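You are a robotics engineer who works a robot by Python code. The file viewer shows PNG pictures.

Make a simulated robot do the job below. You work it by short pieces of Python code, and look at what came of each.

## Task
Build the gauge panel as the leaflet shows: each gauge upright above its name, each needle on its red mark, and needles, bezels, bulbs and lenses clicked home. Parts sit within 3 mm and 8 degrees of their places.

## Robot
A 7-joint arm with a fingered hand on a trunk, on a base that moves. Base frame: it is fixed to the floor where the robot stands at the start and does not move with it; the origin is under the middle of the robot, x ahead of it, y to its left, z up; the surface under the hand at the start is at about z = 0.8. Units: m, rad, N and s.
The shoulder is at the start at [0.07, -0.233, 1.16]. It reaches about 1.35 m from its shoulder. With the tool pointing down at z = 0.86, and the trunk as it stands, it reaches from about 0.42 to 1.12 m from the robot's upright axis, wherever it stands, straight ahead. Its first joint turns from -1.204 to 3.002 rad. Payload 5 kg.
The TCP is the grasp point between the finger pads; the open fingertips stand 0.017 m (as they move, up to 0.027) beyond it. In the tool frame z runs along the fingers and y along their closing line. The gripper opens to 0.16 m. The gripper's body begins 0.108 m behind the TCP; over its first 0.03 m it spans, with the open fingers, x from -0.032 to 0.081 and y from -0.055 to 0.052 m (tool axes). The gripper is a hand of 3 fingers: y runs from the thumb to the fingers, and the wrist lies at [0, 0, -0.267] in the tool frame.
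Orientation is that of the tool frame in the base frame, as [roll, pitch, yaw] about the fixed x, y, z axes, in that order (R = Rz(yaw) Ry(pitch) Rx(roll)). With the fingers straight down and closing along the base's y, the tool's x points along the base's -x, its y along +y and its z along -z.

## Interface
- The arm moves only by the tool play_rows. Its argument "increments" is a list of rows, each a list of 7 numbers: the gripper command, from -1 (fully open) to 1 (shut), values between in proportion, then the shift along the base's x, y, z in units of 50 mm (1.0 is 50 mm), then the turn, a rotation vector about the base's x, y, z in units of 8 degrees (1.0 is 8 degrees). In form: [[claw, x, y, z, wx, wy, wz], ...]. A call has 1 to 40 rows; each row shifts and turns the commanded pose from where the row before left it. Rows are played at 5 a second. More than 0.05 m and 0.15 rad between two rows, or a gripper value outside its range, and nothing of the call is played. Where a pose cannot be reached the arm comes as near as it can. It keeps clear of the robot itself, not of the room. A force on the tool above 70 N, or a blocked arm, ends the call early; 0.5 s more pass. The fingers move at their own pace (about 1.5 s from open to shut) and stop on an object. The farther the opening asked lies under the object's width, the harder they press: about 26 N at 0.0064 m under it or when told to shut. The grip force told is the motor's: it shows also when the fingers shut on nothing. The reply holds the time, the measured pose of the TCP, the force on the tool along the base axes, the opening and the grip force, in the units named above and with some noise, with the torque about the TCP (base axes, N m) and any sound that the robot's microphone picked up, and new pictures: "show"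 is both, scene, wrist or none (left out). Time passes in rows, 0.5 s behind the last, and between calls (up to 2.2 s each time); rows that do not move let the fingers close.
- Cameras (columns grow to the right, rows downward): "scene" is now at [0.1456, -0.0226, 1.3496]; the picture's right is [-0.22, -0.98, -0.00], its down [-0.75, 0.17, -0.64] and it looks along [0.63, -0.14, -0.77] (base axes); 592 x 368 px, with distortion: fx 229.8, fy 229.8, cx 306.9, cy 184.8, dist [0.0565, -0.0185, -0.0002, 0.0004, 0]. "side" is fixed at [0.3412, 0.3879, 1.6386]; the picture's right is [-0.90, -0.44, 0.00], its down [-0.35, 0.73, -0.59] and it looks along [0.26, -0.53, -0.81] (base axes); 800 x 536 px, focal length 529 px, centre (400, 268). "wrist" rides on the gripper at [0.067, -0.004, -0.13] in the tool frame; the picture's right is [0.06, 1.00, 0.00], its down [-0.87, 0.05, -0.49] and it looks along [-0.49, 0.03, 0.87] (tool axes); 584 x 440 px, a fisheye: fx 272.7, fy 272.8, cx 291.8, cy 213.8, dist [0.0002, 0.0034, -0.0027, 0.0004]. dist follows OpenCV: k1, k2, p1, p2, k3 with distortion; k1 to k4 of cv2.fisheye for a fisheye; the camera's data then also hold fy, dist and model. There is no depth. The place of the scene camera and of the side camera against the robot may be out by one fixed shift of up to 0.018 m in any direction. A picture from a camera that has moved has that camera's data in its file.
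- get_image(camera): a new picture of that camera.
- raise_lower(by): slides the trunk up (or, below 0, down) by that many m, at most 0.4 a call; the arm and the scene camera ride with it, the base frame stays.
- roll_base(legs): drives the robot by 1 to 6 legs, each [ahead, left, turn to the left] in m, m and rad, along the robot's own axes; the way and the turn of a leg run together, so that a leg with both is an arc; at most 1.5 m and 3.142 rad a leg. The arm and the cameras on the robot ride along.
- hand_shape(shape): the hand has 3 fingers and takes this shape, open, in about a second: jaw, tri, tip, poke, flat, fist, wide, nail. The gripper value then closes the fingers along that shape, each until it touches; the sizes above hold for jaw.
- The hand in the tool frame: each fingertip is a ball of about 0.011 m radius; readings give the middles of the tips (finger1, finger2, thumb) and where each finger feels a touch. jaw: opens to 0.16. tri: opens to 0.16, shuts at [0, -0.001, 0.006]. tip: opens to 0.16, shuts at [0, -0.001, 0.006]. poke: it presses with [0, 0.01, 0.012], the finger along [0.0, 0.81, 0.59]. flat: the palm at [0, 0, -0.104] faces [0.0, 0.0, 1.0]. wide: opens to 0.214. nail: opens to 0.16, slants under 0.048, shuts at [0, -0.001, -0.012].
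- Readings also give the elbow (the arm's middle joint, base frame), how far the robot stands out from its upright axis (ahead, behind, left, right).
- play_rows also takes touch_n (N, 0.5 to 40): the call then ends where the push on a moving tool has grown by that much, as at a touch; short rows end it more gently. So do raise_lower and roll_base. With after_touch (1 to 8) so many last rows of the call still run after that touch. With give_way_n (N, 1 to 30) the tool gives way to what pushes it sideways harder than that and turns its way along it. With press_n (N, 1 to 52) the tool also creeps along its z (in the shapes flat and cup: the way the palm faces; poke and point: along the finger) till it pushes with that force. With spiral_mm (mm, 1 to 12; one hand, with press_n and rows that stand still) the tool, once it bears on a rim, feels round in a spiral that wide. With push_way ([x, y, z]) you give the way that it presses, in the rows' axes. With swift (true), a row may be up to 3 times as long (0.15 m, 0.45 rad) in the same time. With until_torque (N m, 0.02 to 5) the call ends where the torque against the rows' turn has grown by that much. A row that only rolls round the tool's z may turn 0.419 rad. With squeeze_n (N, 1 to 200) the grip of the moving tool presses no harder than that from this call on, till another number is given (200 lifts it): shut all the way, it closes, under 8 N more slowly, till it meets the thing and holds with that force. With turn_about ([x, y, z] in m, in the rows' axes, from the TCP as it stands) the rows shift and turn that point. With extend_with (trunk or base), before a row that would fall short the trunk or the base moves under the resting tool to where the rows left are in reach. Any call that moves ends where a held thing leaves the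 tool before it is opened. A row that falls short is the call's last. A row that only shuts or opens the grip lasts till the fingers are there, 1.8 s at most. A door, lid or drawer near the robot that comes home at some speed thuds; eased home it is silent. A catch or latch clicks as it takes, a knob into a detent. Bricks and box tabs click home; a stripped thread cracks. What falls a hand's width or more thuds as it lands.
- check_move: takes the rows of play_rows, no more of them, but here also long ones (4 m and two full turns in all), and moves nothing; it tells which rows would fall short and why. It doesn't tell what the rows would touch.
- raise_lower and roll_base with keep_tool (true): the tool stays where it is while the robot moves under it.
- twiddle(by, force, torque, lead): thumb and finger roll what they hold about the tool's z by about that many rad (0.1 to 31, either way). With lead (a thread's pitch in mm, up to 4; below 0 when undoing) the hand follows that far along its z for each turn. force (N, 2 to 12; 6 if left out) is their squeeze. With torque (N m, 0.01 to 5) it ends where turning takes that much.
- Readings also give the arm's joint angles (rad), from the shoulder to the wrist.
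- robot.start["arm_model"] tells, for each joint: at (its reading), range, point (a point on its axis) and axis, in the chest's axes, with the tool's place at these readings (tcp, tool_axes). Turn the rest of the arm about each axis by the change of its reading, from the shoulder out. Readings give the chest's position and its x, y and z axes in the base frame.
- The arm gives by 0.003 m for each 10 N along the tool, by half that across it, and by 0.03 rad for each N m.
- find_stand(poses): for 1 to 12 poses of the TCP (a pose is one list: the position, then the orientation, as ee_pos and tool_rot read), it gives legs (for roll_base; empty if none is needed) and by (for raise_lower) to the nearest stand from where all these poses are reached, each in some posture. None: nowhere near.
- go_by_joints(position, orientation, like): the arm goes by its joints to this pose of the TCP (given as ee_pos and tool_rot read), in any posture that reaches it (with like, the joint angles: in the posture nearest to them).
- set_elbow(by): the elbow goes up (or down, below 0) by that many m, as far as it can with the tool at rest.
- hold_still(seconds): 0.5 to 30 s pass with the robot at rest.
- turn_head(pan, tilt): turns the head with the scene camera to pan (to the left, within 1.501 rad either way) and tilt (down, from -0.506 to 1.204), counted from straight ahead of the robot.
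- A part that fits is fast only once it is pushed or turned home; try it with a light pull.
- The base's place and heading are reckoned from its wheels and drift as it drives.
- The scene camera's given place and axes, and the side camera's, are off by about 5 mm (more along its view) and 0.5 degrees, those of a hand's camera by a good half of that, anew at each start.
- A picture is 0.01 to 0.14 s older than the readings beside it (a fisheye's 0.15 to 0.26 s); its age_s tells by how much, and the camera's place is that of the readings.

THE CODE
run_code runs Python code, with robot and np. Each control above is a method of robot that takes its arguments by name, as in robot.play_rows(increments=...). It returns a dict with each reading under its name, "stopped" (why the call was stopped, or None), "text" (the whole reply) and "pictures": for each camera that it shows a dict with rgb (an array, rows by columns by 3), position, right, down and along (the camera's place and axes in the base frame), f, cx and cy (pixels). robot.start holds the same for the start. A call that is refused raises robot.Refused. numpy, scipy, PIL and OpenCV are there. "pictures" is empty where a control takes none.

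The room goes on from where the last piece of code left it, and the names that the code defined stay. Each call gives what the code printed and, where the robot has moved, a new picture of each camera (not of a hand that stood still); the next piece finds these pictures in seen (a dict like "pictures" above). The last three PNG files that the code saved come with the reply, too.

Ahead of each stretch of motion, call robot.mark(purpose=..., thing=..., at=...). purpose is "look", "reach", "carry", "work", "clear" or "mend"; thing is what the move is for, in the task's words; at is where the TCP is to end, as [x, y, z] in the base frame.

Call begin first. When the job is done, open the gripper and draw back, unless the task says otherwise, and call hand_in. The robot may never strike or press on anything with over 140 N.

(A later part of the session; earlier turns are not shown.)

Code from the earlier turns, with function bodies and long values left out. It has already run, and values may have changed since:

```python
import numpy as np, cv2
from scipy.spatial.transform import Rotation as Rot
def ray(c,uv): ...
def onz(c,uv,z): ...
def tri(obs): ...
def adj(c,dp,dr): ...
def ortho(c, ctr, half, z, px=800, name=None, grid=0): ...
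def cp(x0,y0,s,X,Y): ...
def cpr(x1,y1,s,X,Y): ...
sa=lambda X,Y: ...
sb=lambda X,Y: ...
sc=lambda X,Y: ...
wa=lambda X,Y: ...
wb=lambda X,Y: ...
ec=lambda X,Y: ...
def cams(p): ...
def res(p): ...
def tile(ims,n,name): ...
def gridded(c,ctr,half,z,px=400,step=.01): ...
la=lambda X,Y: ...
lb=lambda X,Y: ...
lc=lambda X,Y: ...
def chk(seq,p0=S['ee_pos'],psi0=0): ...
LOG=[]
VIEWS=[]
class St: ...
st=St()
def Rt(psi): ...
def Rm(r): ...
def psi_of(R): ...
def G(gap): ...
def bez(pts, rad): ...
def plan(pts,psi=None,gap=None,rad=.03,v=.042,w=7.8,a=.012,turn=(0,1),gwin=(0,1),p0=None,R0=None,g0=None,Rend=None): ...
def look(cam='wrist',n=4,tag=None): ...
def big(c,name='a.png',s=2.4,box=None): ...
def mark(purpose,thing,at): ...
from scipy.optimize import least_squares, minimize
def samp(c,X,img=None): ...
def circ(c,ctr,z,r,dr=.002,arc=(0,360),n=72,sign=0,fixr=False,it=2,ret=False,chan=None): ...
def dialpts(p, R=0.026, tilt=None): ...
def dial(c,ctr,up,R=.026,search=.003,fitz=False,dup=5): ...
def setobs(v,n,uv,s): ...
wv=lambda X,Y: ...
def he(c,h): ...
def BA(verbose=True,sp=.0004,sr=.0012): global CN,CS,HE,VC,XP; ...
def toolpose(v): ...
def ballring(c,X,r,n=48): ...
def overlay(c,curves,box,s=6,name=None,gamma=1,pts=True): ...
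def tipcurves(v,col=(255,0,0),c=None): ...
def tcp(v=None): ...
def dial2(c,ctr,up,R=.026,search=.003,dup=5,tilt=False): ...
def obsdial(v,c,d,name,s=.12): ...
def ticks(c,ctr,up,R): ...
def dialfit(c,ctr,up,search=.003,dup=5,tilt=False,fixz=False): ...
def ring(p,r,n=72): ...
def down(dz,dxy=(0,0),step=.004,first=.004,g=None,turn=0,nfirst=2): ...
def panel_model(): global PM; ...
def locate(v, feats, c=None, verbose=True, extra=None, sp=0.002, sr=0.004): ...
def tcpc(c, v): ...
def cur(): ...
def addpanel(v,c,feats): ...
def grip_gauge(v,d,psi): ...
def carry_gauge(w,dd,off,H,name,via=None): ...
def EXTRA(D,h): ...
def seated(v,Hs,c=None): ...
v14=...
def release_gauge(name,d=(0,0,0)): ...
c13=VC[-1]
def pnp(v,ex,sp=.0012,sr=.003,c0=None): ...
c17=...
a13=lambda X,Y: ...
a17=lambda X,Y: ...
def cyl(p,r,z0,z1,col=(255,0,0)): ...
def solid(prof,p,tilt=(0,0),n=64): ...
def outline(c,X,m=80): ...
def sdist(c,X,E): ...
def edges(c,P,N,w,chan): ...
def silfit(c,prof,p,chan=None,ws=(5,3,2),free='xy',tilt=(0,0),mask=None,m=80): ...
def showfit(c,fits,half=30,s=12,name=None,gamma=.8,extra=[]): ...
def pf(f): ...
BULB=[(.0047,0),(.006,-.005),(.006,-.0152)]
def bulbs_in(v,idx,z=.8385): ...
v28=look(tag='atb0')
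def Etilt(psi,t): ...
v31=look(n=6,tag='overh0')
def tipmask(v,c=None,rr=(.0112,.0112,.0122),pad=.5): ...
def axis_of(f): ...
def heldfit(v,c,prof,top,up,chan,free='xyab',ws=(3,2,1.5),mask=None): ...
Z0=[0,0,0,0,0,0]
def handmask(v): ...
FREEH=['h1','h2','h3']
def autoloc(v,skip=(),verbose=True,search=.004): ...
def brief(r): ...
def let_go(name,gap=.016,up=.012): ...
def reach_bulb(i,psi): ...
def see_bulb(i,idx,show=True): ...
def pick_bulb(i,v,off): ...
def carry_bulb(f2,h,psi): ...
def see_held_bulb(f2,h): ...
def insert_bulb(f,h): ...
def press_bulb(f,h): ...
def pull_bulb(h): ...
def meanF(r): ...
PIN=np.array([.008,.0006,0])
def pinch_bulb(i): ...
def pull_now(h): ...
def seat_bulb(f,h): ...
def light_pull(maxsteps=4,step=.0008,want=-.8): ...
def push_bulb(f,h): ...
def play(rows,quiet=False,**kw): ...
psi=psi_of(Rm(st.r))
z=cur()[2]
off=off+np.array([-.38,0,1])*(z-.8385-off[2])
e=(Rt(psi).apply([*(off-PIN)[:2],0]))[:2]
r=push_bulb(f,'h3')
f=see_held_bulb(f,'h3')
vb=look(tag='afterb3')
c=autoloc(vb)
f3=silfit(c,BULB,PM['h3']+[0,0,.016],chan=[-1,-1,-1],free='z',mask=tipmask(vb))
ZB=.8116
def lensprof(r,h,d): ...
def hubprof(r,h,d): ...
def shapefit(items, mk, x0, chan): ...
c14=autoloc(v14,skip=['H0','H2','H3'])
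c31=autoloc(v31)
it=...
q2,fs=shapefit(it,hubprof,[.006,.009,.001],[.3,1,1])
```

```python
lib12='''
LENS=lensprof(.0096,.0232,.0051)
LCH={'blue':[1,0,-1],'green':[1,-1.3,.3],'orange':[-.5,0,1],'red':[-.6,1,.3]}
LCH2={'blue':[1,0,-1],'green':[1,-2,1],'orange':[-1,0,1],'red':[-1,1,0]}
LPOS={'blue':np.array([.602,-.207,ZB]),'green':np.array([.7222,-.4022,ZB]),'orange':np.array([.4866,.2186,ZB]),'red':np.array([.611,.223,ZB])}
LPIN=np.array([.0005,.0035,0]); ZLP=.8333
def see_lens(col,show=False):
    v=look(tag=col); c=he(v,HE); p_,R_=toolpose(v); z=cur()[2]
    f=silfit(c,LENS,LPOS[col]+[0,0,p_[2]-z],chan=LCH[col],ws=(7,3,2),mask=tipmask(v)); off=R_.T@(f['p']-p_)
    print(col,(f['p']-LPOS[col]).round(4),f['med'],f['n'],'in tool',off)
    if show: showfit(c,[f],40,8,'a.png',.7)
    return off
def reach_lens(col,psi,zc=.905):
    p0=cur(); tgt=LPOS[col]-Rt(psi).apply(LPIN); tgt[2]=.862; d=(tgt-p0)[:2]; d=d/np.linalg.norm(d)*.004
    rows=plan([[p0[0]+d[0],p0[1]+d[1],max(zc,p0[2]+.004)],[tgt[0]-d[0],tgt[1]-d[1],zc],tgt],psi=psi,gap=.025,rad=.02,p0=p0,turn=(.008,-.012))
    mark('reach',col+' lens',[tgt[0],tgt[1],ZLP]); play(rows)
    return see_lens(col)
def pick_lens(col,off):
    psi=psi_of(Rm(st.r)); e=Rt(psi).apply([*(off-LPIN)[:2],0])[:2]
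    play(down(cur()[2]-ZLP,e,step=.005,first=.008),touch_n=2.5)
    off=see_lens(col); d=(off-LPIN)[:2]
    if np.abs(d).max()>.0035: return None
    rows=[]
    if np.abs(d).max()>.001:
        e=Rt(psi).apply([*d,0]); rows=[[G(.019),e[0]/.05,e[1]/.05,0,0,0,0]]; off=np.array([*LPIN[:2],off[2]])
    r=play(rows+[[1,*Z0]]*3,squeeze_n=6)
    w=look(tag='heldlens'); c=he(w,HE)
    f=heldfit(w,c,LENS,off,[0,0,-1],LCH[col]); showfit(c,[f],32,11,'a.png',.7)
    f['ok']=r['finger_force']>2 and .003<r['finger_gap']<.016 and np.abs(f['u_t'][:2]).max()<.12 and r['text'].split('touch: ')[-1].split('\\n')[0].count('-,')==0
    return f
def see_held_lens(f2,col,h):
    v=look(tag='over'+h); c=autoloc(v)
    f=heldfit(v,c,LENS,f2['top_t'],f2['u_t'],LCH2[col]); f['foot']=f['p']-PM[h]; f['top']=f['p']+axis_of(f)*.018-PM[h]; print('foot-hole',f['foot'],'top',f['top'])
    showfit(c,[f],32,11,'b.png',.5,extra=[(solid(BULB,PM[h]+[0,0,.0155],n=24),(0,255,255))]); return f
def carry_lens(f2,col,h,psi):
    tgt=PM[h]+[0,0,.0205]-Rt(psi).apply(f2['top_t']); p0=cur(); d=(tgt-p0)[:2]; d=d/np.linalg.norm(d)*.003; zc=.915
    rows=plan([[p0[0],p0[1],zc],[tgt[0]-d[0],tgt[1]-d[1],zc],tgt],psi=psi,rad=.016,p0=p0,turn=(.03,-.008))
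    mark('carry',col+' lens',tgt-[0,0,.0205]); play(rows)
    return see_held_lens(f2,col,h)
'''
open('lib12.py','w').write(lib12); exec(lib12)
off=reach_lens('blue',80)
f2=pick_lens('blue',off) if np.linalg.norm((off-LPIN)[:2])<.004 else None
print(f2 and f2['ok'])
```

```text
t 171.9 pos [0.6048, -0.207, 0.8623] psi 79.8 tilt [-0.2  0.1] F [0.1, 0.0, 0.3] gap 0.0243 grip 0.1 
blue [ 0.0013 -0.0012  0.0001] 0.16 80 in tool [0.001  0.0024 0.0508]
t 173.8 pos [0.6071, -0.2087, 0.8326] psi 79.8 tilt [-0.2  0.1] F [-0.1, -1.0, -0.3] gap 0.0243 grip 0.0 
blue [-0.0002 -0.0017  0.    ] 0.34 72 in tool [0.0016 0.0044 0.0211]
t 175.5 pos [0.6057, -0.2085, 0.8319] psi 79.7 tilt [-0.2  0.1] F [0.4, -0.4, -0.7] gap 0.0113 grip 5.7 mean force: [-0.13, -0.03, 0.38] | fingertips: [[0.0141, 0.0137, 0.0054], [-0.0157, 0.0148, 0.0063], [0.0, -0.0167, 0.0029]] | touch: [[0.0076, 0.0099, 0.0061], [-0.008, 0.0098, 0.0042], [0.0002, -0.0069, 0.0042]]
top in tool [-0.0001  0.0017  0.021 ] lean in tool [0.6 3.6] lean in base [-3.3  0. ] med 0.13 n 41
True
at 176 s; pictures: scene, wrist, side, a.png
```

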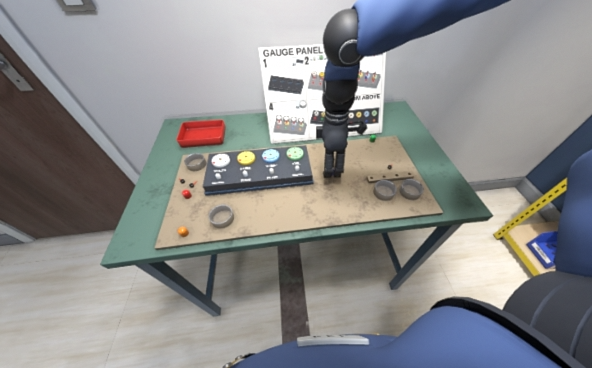

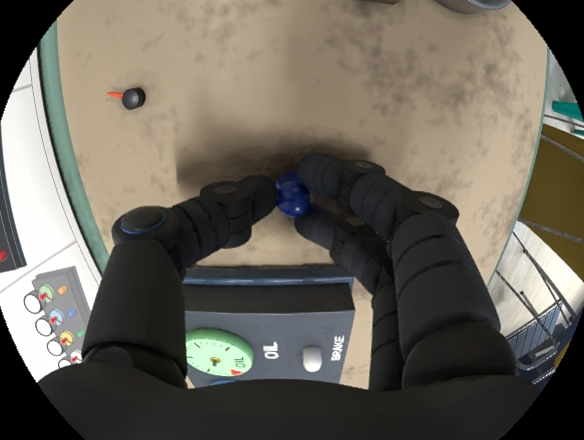

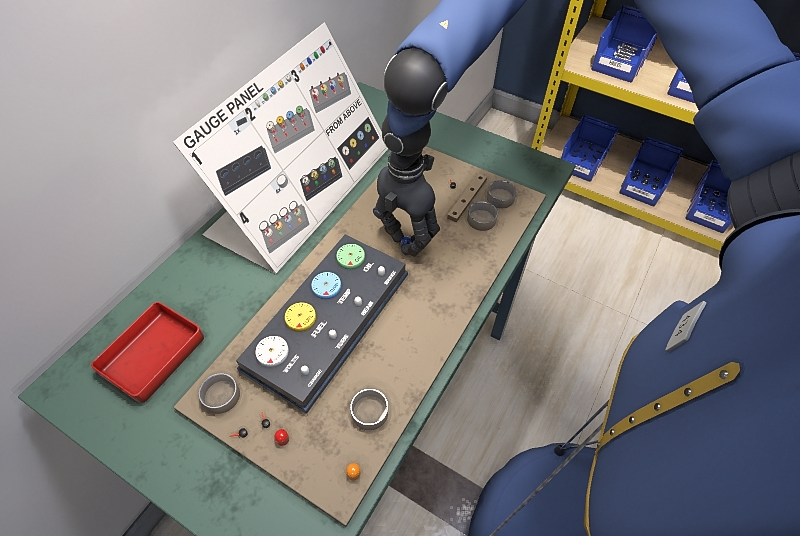

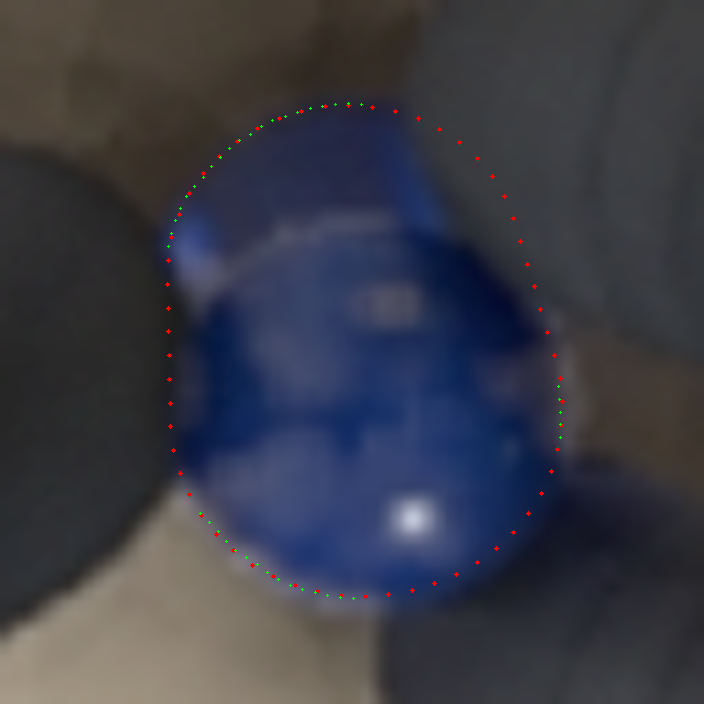

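```python
def carry_lens(f2,col,h,psi):
    lean=np.degrees(f2['u_t'][1]); E=Etilt(psi,np.clip(lean*.75,-4,5)); Rg=Rot.from_rotvec(E)*Rt(psi)
    tgt=PM[h]+[0,0,.0205]-Rg.apply(f2['top_t']); p0=cur(); d=(tgt-p0)[:2]; d=d/np.linalg.norm(d)*.003; zc=.917
    rows=plan([[p0[0],p0[1],zc],[tgt[0]-d[0],tgt[1]-d[1],zc],tgt],psi=psi,Rend=E,rad=.014,p0=p0,turn=(.03,-.008))
    mark('carry',col+' lens',tgt-[0,0,.0205]); play(rows)
    return see_held_lens(f2,col,h)
f=carry_lens(f2,'blue','h2',80)
v=VIEWS[-1]; c=autoloc(v); f3=silfit(c,BULB,PM['h3']+[0,0,.016],chan=[-1,-1,-1],free='xy'); print(f3['p']-PM['h3'])
```

```text
t 178.0 pos [0.6105, -0.0271, 0.894] psi 80.1 tilt [-2.5  0.4] F [-0.2, -0.1, -0.4] gap 0.0111 grip 5.4 fingertips: [[0.0141, 0.0137, 0.0054], [-0.0157, 0.0148, 0.0063], [0.0, -0.0167, 0.0029]] | touch: [[0.007, 0.0097, 0.0059], [-0.0084, 0.0098, 0.0049], [0.0002, -0.0071, 0.0043]]
loc ['H2', 'H3'] [] [-0.1 -0.8 -1.  -0.6 -0.1  0.4] n 31 med px 0.17 sd mm [0.15 0.15 0.34]
top in tool [0.0005 0.0015 0.021 ] lean in tool [-4.5  8.5] lean in base [-5.2  5.6] med 0.08 n 36
foot-hole [ 0.     -0.0011  0.0206] top [-0.0016  0.0006  0.0385]
loc ['H2', 'H3'] [] [-0.1 -0.8 -1.  -0.6 -0.1  0.4] n 31 med px 0.17 sd mm [0.15 0.15 0.34]
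[0.0001 0.0001 0.016 ]
at 178 s; pictures: scene, wrist, side, b.png
```

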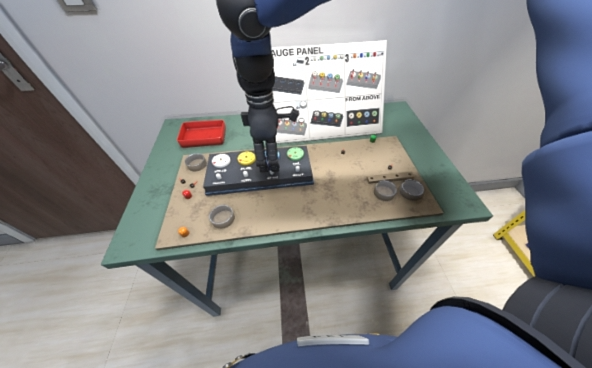

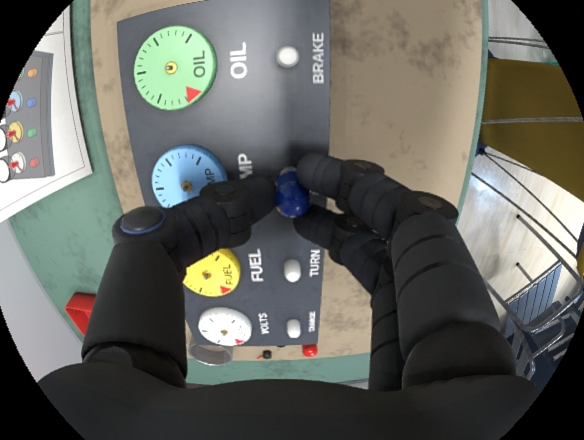

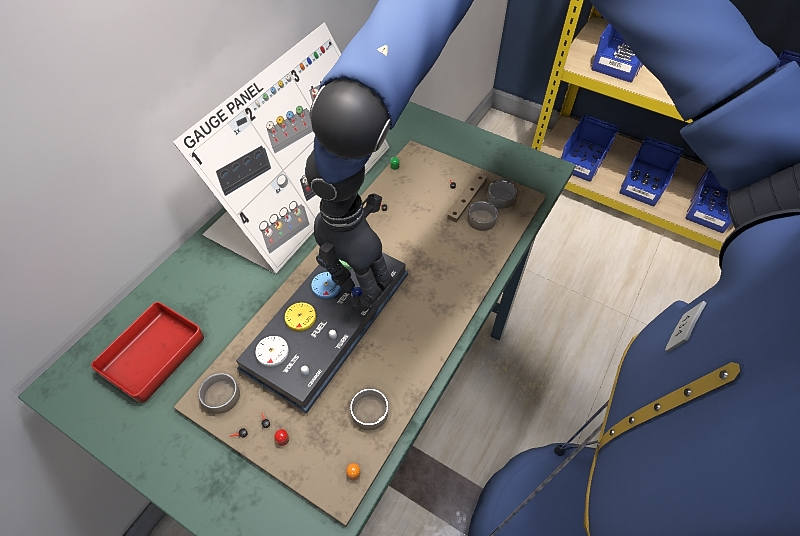

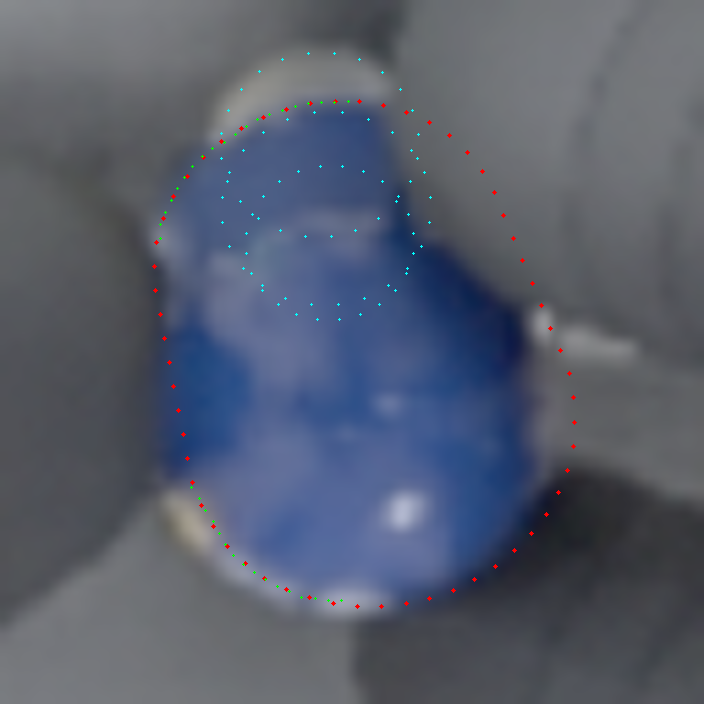

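```python
import inspect,glob
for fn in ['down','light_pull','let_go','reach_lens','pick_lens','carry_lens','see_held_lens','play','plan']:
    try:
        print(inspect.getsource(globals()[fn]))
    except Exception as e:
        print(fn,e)
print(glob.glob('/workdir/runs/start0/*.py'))
print(cur())
print(f)
```

```text
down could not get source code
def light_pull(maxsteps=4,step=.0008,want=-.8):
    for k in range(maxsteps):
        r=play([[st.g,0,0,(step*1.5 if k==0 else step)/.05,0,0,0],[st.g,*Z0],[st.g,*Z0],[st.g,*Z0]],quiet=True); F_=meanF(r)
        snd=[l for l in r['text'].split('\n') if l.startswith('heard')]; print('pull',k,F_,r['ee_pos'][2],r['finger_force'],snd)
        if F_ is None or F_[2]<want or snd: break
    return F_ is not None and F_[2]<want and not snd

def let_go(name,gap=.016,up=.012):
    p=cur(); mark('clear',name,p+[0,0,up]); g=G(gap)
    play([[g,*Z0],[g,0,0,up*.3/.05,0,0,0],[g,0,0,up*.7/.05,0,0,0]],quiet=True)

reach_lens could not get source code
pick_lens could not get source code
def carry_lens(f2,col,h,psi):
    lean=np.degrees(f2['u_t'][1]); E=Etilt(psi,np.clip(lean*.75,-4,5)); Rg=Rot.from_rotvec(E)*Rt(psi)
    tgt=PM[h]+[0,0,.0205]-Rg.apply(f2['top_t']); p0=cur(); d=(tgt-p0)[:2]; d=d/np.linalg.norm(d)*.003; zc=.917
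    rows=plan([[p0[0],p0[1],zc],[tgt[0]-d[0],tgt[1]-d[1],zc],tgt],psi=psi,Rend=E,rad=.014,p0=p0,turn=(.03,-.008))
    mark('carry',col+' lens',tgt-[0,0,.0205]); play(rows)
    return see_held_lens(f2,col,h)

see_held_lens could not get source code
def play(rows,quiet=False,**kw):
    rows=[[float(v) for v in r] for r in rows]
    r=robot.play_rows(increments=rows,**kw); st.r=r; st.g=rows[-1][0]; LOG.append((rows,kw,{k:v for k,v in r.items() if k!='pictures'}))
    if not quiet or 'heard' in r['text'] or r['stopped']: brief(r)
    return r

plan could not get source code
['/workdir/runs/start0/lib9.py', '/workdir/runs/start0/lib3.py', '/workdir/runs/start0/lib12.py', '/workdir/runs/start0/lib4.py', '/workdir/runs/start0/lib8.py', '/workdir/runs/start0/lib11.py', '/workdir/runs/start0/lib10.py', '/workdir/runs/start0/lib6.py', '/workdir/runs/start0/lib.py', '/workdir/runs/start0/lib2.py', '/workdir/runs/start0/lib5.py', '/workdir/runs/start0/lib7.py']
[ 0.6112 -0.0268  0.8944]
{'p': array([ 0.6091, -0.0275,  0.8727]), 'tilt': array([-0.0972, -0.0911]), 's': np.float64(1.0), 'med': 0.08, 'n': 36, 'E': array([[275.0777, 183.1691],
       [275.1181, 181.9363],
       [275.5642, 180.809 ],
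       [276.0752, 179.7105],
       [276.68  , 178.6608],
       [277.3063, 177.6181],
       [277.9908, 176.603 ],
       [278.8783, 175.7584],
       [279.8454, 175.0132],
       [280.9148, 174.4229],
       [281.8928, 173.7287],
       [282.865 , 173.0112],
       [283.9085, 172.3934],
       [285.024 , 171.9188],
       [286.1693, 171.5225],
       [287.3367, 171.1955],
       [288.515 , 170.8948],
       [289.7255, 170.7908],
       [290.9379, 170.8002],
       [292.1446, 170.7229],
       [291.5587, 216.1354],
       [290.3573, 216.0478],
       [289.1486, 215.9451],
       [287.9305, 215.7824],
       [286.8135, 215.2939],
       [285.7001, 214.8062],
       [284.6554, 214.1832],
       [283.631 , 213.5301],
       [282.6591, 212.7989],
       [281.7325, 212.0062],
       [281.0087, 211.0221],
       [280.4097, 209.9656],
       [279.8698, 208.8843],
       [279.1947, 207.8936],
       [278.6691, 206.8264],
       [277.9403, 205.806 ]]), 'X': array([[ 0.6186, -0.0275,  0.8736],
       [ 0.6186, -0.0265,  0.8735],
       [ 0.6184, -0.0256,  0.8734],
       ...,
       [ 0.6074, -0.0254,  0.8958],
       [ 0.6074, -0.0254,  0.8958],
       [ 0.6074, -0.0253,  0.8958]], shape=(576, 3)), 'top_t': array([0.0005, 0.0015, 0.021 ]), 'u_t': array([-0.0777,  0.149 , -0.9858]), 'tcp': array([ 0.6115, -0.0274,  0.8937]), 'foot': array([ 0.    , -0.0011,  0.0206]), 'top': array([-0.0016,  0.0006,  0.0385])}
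at 178 s; pictures: none, as the robot has not moved
```

```python
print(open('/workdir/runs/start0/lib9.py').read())
f=see_held_lens(f2,'blue','h2')
```

```text
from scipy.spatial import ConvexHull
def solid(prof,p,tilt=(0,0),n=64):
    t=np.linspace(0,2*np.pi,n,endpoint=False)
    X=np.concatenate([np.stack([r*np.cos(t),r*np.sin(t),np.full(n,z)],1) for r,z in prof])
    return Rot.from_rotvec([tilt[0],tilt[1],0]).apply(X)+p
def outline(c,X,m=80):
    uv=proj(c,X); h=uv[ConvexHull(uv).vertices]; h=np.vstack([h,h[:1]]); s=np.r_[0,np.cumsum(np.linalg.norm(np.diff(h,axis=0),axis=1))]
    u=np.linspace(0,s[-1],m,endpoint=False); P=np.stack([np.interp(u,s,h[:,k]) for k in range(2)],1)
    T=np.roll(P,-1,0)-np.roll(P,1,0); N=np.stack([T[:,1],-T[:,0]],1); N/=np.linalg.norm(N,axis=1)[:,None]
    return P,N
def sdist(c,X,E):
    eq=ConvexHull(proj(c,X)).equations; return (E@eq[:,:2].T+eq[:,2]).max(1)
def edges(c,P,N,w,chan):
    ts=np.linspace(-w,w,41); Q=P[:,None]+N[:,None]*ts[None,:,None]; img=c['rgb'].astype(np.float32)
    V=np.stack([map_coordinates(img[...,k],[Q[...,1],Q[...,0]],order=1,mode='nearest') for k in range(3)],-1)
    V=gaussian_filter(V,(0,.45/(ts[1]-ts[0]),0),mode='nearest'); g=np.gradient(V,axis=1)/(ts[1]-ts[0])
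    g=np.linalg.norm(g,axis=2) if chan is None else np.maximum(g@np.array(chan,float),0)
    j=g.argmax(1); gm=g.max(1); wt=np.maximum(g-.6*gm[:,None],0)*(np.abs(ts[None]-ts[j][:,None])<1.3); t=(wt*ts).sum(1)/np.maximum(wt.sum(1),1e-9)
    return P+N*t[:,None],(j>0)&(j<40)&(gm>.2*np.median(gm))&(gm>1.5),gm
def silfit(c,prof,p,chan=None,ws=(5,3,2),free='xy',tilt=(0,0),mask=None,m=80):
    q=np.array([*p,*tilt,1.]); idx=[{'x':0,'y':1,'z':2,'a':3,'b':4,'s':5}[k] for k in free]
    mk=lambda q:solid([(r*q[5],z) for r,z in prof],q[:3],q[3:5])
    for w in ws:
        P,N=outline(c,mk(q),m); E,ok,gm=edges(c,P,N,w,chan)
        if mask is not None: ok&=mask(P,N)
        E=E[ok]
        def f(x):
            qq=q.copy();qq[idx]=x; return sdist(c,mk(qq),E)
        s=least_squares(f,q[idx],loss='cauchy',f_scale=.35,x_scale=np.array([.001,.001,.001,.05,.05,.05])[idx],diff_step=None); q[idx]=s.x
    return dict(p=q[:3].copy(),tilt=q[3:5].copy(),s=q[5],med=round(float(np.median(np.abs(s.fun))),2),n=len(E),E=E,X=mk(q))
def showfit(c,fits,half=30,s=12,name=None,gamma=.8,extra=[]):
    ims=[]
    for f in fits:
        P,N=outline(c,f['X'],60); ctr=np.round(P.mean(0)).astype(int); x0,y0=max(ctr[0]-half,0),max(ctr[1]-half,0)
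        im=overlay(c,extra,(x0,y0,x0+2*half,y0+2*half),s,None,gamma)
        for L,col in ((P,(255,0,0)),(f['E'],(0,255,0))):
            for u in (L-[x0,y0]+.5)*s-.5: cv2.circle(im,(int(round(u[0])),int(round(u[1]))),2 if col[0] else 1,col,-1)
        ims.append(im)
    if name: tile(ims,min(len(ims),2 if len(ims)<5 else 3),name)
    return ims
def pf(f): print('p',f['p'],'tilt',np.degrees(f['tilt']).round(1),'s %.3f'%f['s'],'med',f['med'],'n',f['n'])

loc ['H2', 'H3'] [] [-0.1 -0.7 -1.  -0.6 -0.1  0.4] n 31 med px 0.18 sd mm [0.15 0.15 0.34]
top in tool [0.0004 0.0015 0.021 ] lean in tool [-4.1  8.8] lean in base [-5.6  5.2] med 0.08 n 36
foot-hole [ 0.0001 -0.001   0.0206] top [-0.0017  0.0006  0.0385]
at 178 s; pictures: b.png
```

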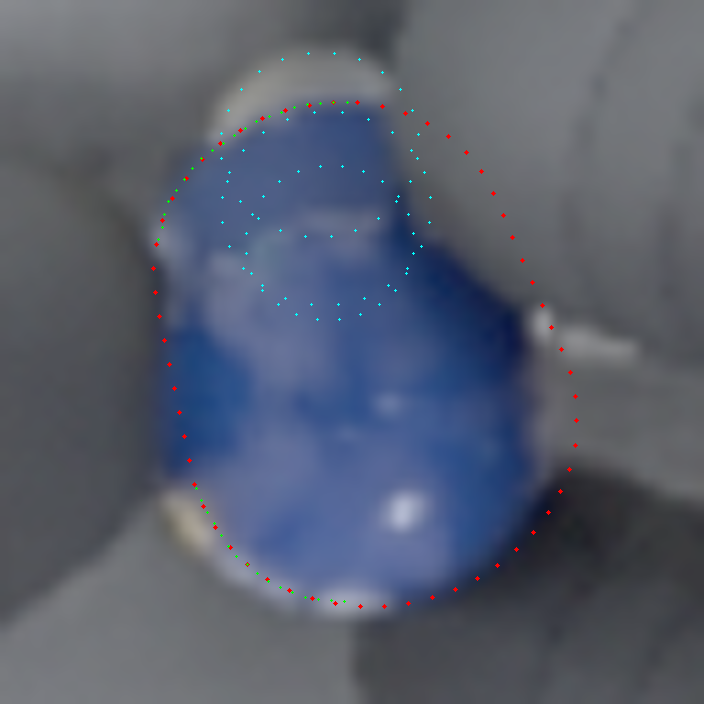

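```python
mark('work','blue lens',cur()-[0,0,.021])
rows=down(.017,(0,.0007),step=.004,first=.003)+down(.004,step=.0014)+[[st.g,*Z0]]*2
r=play(rows,touch_n=6)
print(meanF(r)); print(r['text'])
v=look(tag='bluedown'); big(v,'a.png',4,(200,110,390,280))
```

```text
t 180.5 pos [0.6105, -0.0276, 0.8736] psi 80.1 tilt [-2.3  0.4] F [1.9, -1.3, 0.6] gap 0.011 grip 6.4 mean force: [1.46, 0.4, 1.4] | fingertips: [[0.0141, 0.0137, 0.0054], [-0.0155, 0.0141, 0.006], [0.0, -0.0167, 0.0029]] | touch: [[0.0072, 0.0085, 0.0062], [-0.0079, 0.0091, 0.0052], [0.0007, -0.0074, 0.0039]] | heard: snap
[1.46 0.4  1.4 ]
time: 180.5
ee_pos: [0.6105, -0.0276, 0.8736]
tool_rot: [3.101, 0.0, -1.743]
wrist_force: [1.9, -1.3, 0.6]
mean force: [1.46, 0.4, 1.4]
moment: [-0.02, -0.04, 0.01]
finger_gap: 0.011
finger_force: 6.4
shape: tip
fingertips: [[0.0141, 0.0137, 0.0054], [-0.0155, 0.0141, 0.006], [0.0, -0.0167, 0.0029]]
touch: [[0.0072, 0.0085, 0.0062], [-0.0079, 0.0091, 0.0052], [0.0007, -0.0074, 0.0039]]
joint angles: [2.079, 0.391, -2.04, 2.11, -1.101, 0.309, 0.276]
elbow: [0.5406, -0.4162, 1.4043]
joints allow a turn about the tool's z of: [2.793, -3.316]
trunk travel left (down, up): [-0.552, 0.388]
robot x, y, heading: [0.0022, -0.0004, 0.004]
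stands out: [0.687, 0.28, 0.28, 0.509]
chest position: [0.0053, -0.0034, 1.1607]
chest axes: [[1.0, 0.0001, -0.0045], [-0.0001, 1.0, 0.0027], [0.0045, -0.0027, 1.0]]
head pan, tilt: [-0.218, 0.869]
heard: snap
at 181 s; pictures: scene, wrist, side, a.png
```

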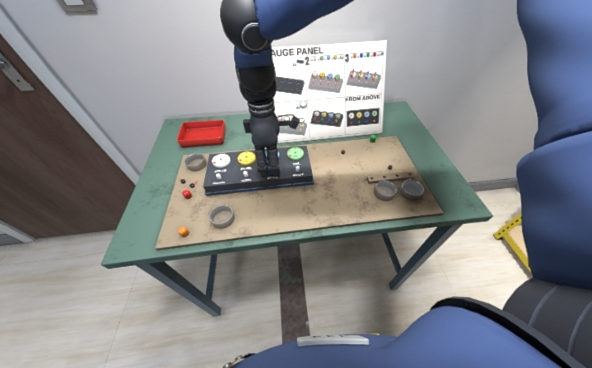

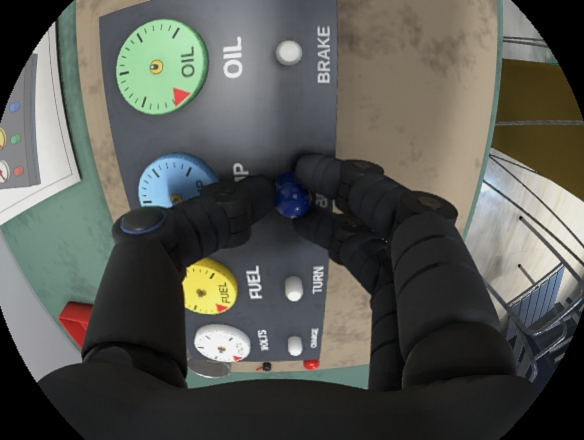

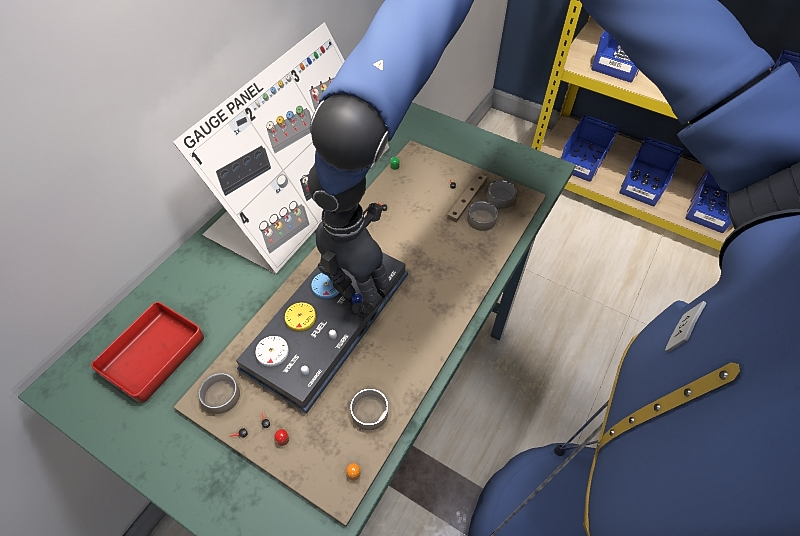

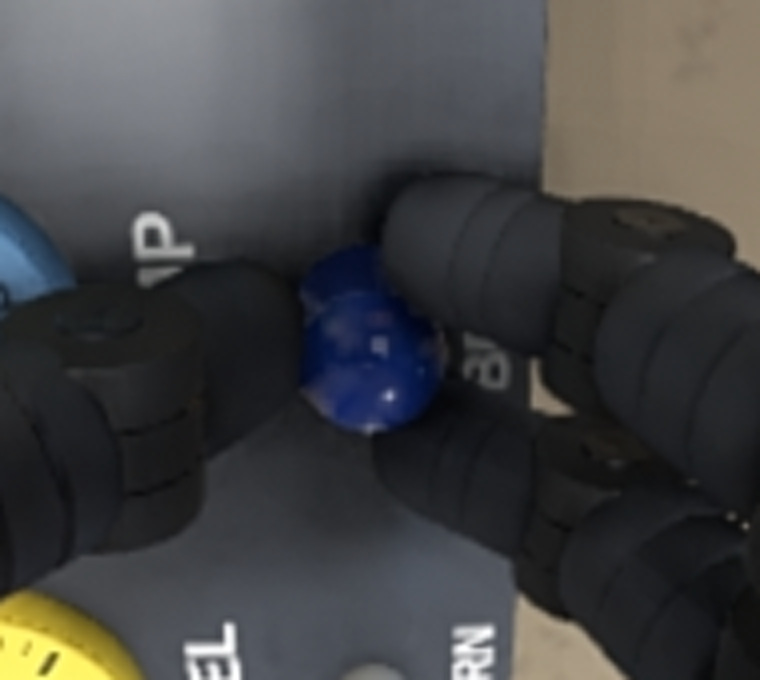

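```python
ok=light_pull(); print(ok)
if ok:
    let_go('blue lens',gap=.025,up=.012)
    v=look(tag='blueset'); big(v,'a.png',4,(200,110,390,280))
```

```text
pull 0 [ 0.49 -0.92 -1.3 ] 0.874 5.6 []
True
at 183 s; pictures: scene, wrist, side, a.png
```

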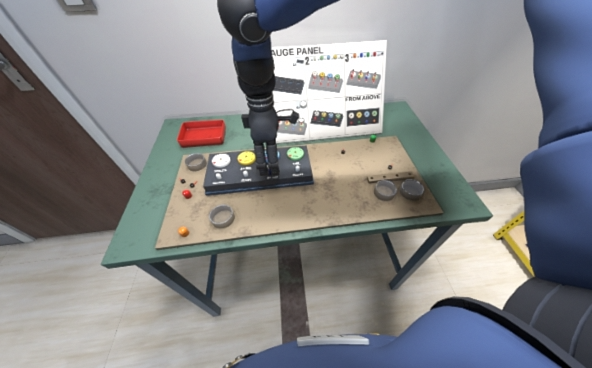

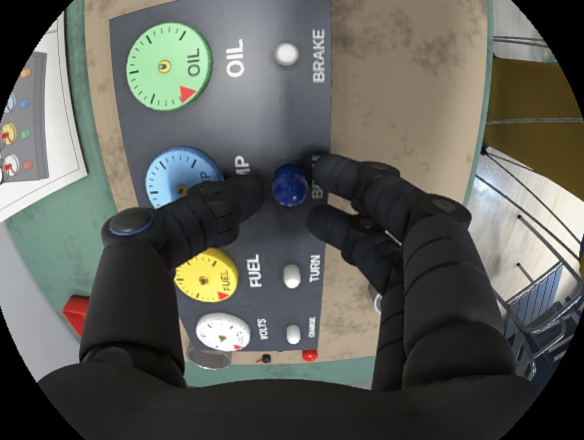

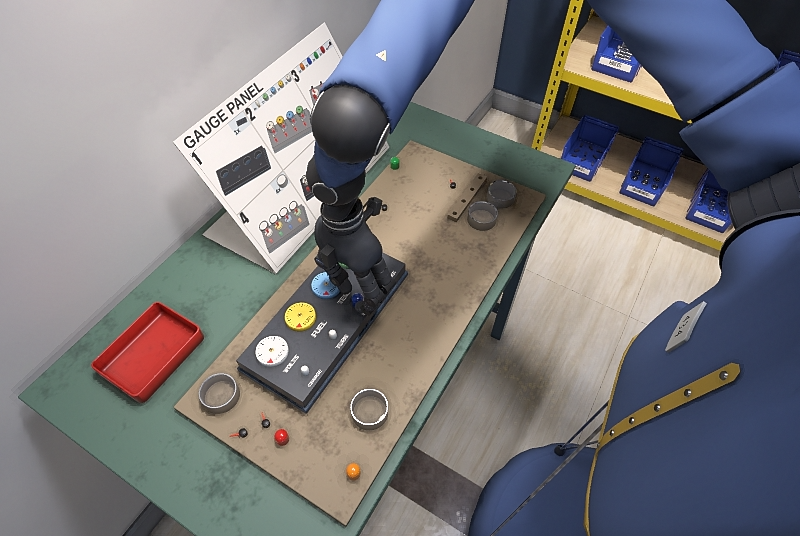

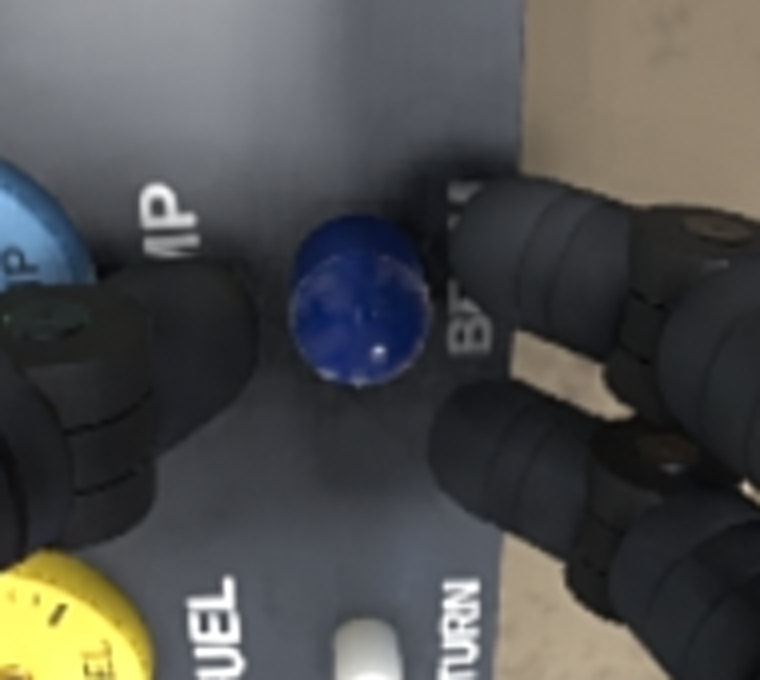

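```python
off=reach_lens('green',10)
v=VIEWS[-1]; see_lens('green',show=True)
```

```text
t 187.1 pos [0.7216, -0.4056, 0.861] psi 10.3 tilt [-0.  -0.2] F [0.0, -1.2, 0.4] gap 0.0248 grip 0.1 
green [-0.0002 -0.0011 -0.0002] 0.23 80 in tool [0.0001 0.0031 0.049 ]
green [-0.0002 -0.0011 -0.0002] 0.24 80 in tool [0.0002 0.0031 0.049 ]
at 187 s; pictures: scene, wrist, side, a.png
```

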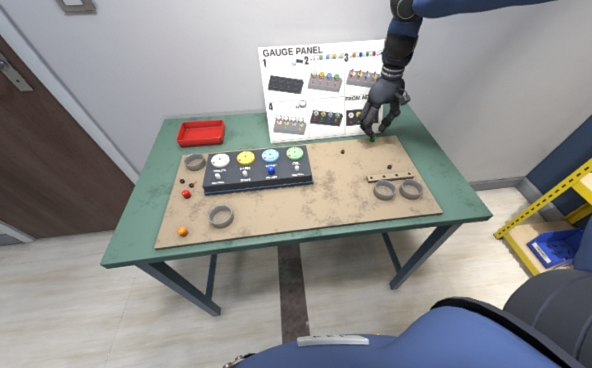

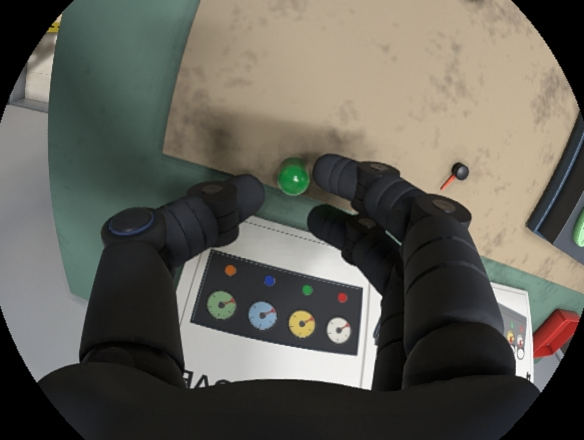

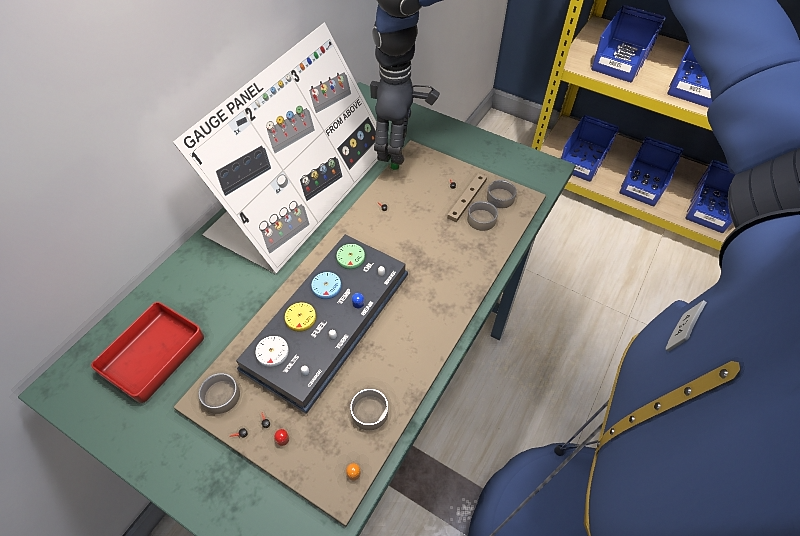

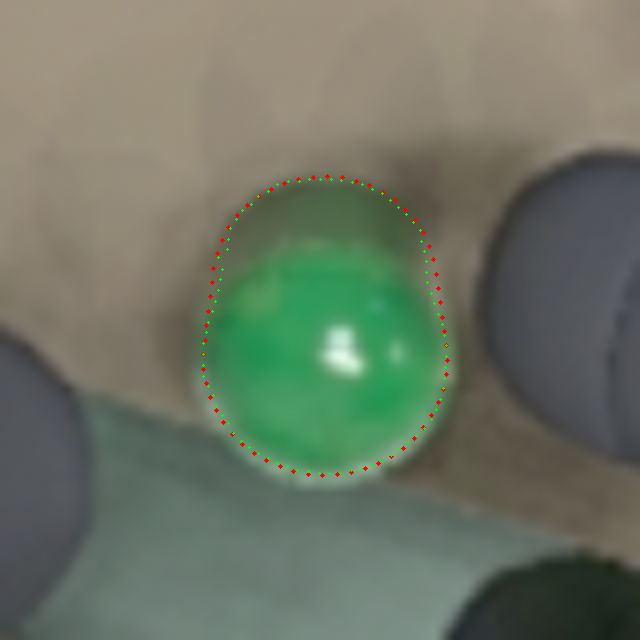

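```python
f2=pick_lens('green',off); print(f2 and f2['ok'])
```

```text
t 188.7 pos [0.7222, -0.4053, 0.8341] psi 10.3 tilt [-0.1 -0.2] F [-0.4, 0.3, -0.2] gap 0.0248 grip 0.1 
green [ 0.0003 -0.0001 -0.0003] 0.49 80 in tool [0.0015 0.0027 0.022 ]
t 190.4 pos [0.7223, -0.405, 0.8345] psi 10.3 tilt [-0.  -0.2] F [-0.8, -0.1, 0.3] gap 0.0109 grip 4.4 mean force: [-0.14, -0.11, 0.26] | fingertips: [[0.0146, 0.0146, 0.0062], [-0.0157, 0.0151, 0.006], [0.0002, -0.0167, 0.0036]] | touch: [[0.0081, 0.009, 0.0057], [-0.0081, 0.0091, 0.005], [0.0, -0.0071, 0.0045]]
top in tool [0.0014 0.0036 0.022 ] lean in tool [ 0.9 -3.8] lean in base [-0.1 -3.8] med 0.14 n 48
True
at 190 s; pictures: scene, wrist, side, a.png
```

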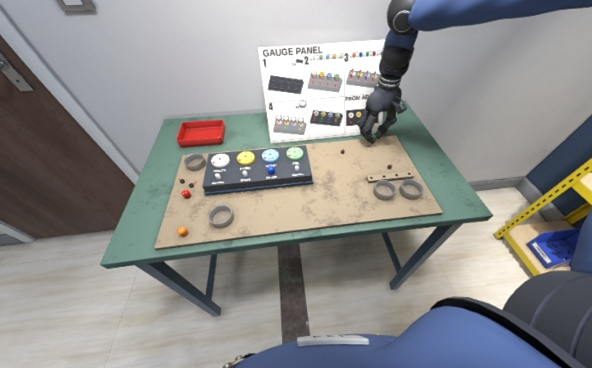

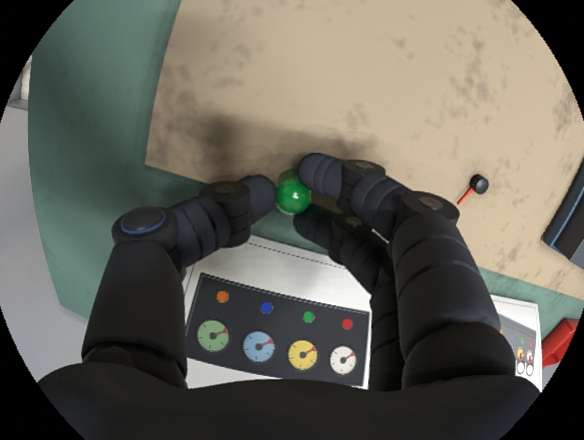

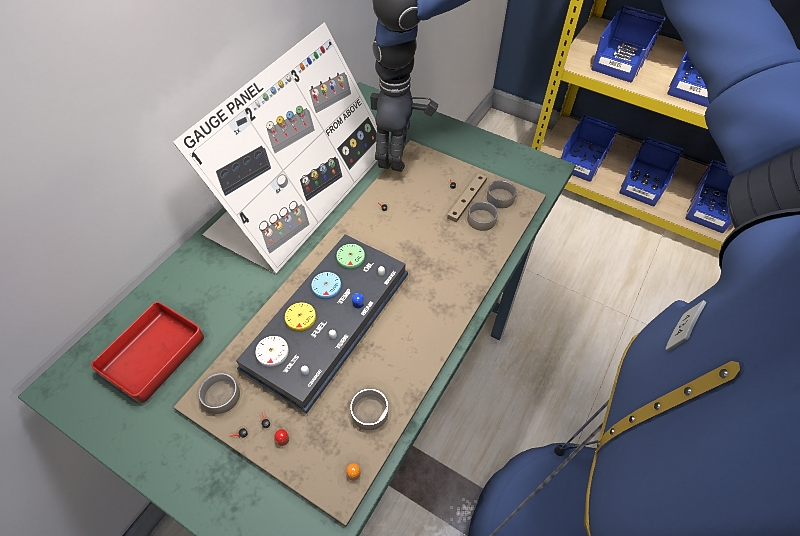

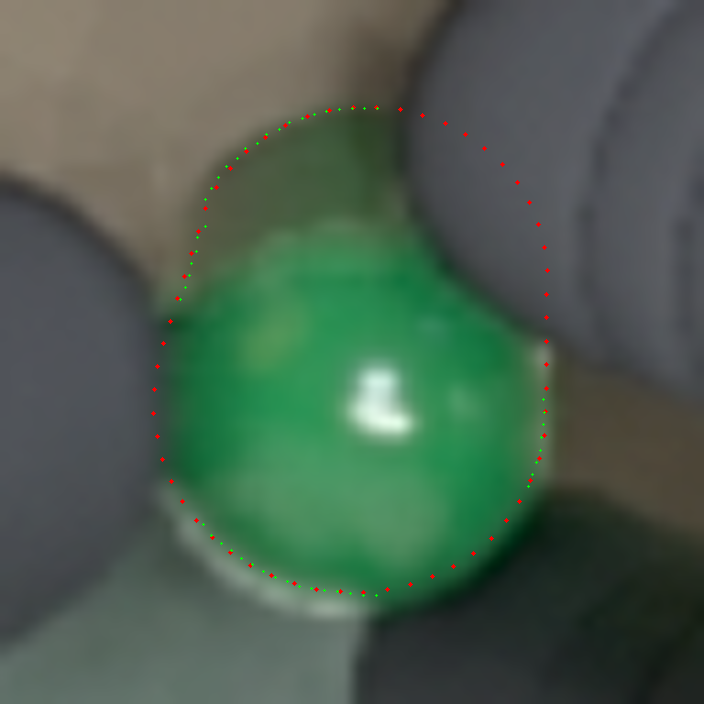

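```python
f2['u_t']=np.array([0,0,-1.]); f2['top_t']=np.array([.0008,.0028,.022])
f=carry_lens(f2,'green','h1',80)
```

```text
t 194.2 pos [0.617, 0.0481, 0.8958] psi 79.8 tilt [-0.3 -0.1] F [-0.3, 1.2, -0.7] gap 0.0104 grip 6.3 fingertips: [[0.015, 0.0142, 0.0067], [-0.0153, 0.0145, 0.0056], [0.0002, -0.0167, 0.0036]] | touch: [[0.0081, 0.0096, 0.0059], [-0.0092, 0.0079, 0.0047], [-0.0001, -0.0079, 0.0046]]
loc ['H1', 'H2', 'H0'] [] [-0.7  1.   0.6 -2.6  0.3  1.3] n 36 med px 0.19 sd mm [0.11 0.13 0.28]
top in tool [0.0005 0.0018 0.022 ] lean in tool [1.4 1.7] lean in base [-1.7 -0.8] med 0.07 n 47
foot-hole [ 0.0011 -0.0013  0.0208] top [ 0.0006 -0.0016  0.0388]
at 194 s; pictures: scene, wrist, side, b.png
```

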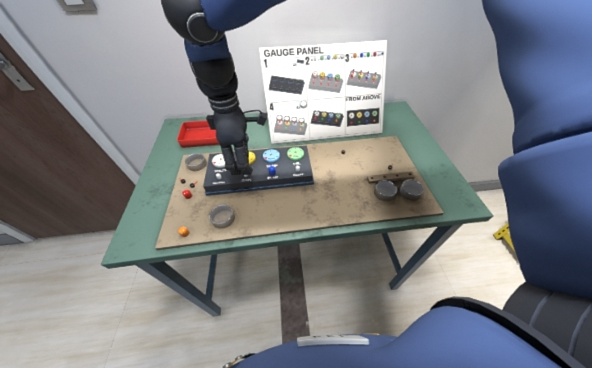

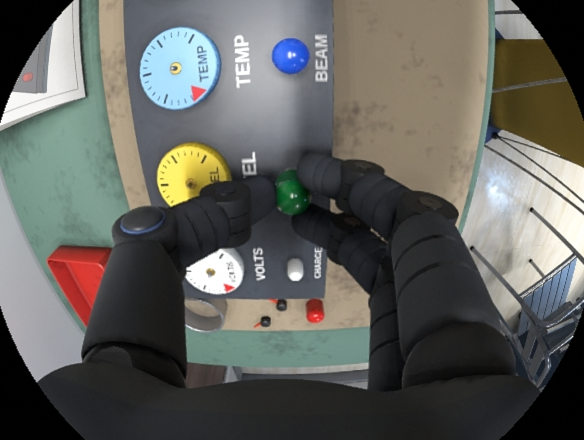

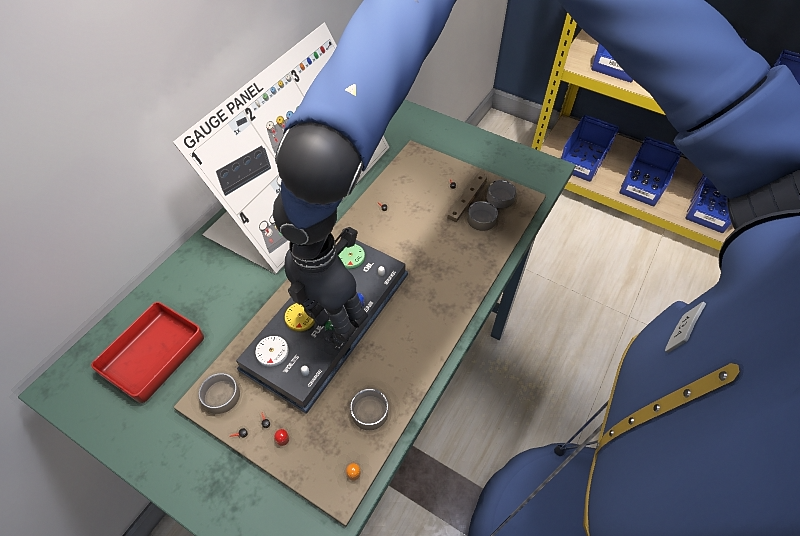

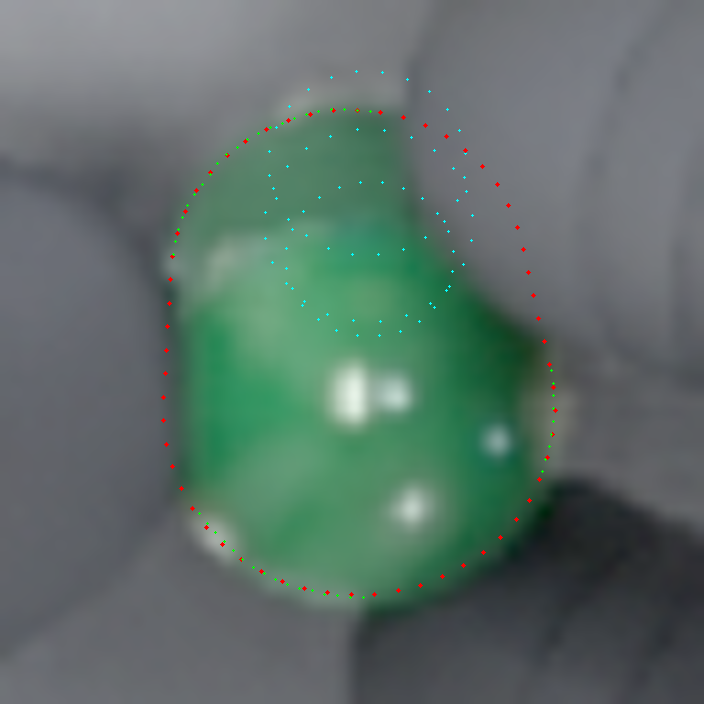

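```python
def seat_lens(f,col,dxy):
    dz=f['foot'][2]+.0004
    mark('work',col+' lens',cur()+[dxy[0],dxy[1],-dz])
    rows=down(dz-.004,dxy,step=.004,first=.003)+down(.004,step=.0014)+[[st.g,*Z0]]*2
    r=play(rows,touch_n=6)
    if 'snap' in r['text'] and 'pop' not in r['text']:
        ok=light_pull(); print('holds',ok)
        if ok: let_go(col+' lens',gap=.025,up=.012)
        return ok
    return False
ok=seat_lens(f,'green',(-.0009,.0012))
v=look(tag='greenset'); big(v,'a.png',4,(200,110,390,280))
```

```text
t 196.6 pos [0.6174, 0.0504, 0.8751] psi 79.8 tilt [-0.3 -0. ] F [0.8, -2.7, 3.3] gap 0.0104 grip 5.9 mean force: [0.71, -3.57, 2.44] | fingertips: [[0.015, 0.0142, 0.0067], [-0.0149, 0.0134, 0.0063], [0.0002, -0.0167, 0.0036]] | touch: [[0.008, 0.009, 0.0062], [-0.0078, 0.009, 0.0044], [0.0, -0.0064, 0.0039]] | heard: snap
pull 0 [ 0.   -2.29  1.92] 0.8753 6.2 []
pull 1 [ 1.02 -4.31 -0.75] 0.8762 5.9 []
pull 2 [ 0.25 -2.58 -1.87] 0.8764 6.3 []
holds True
at 201 s; pictures: scene, wrist, side, a.png
```

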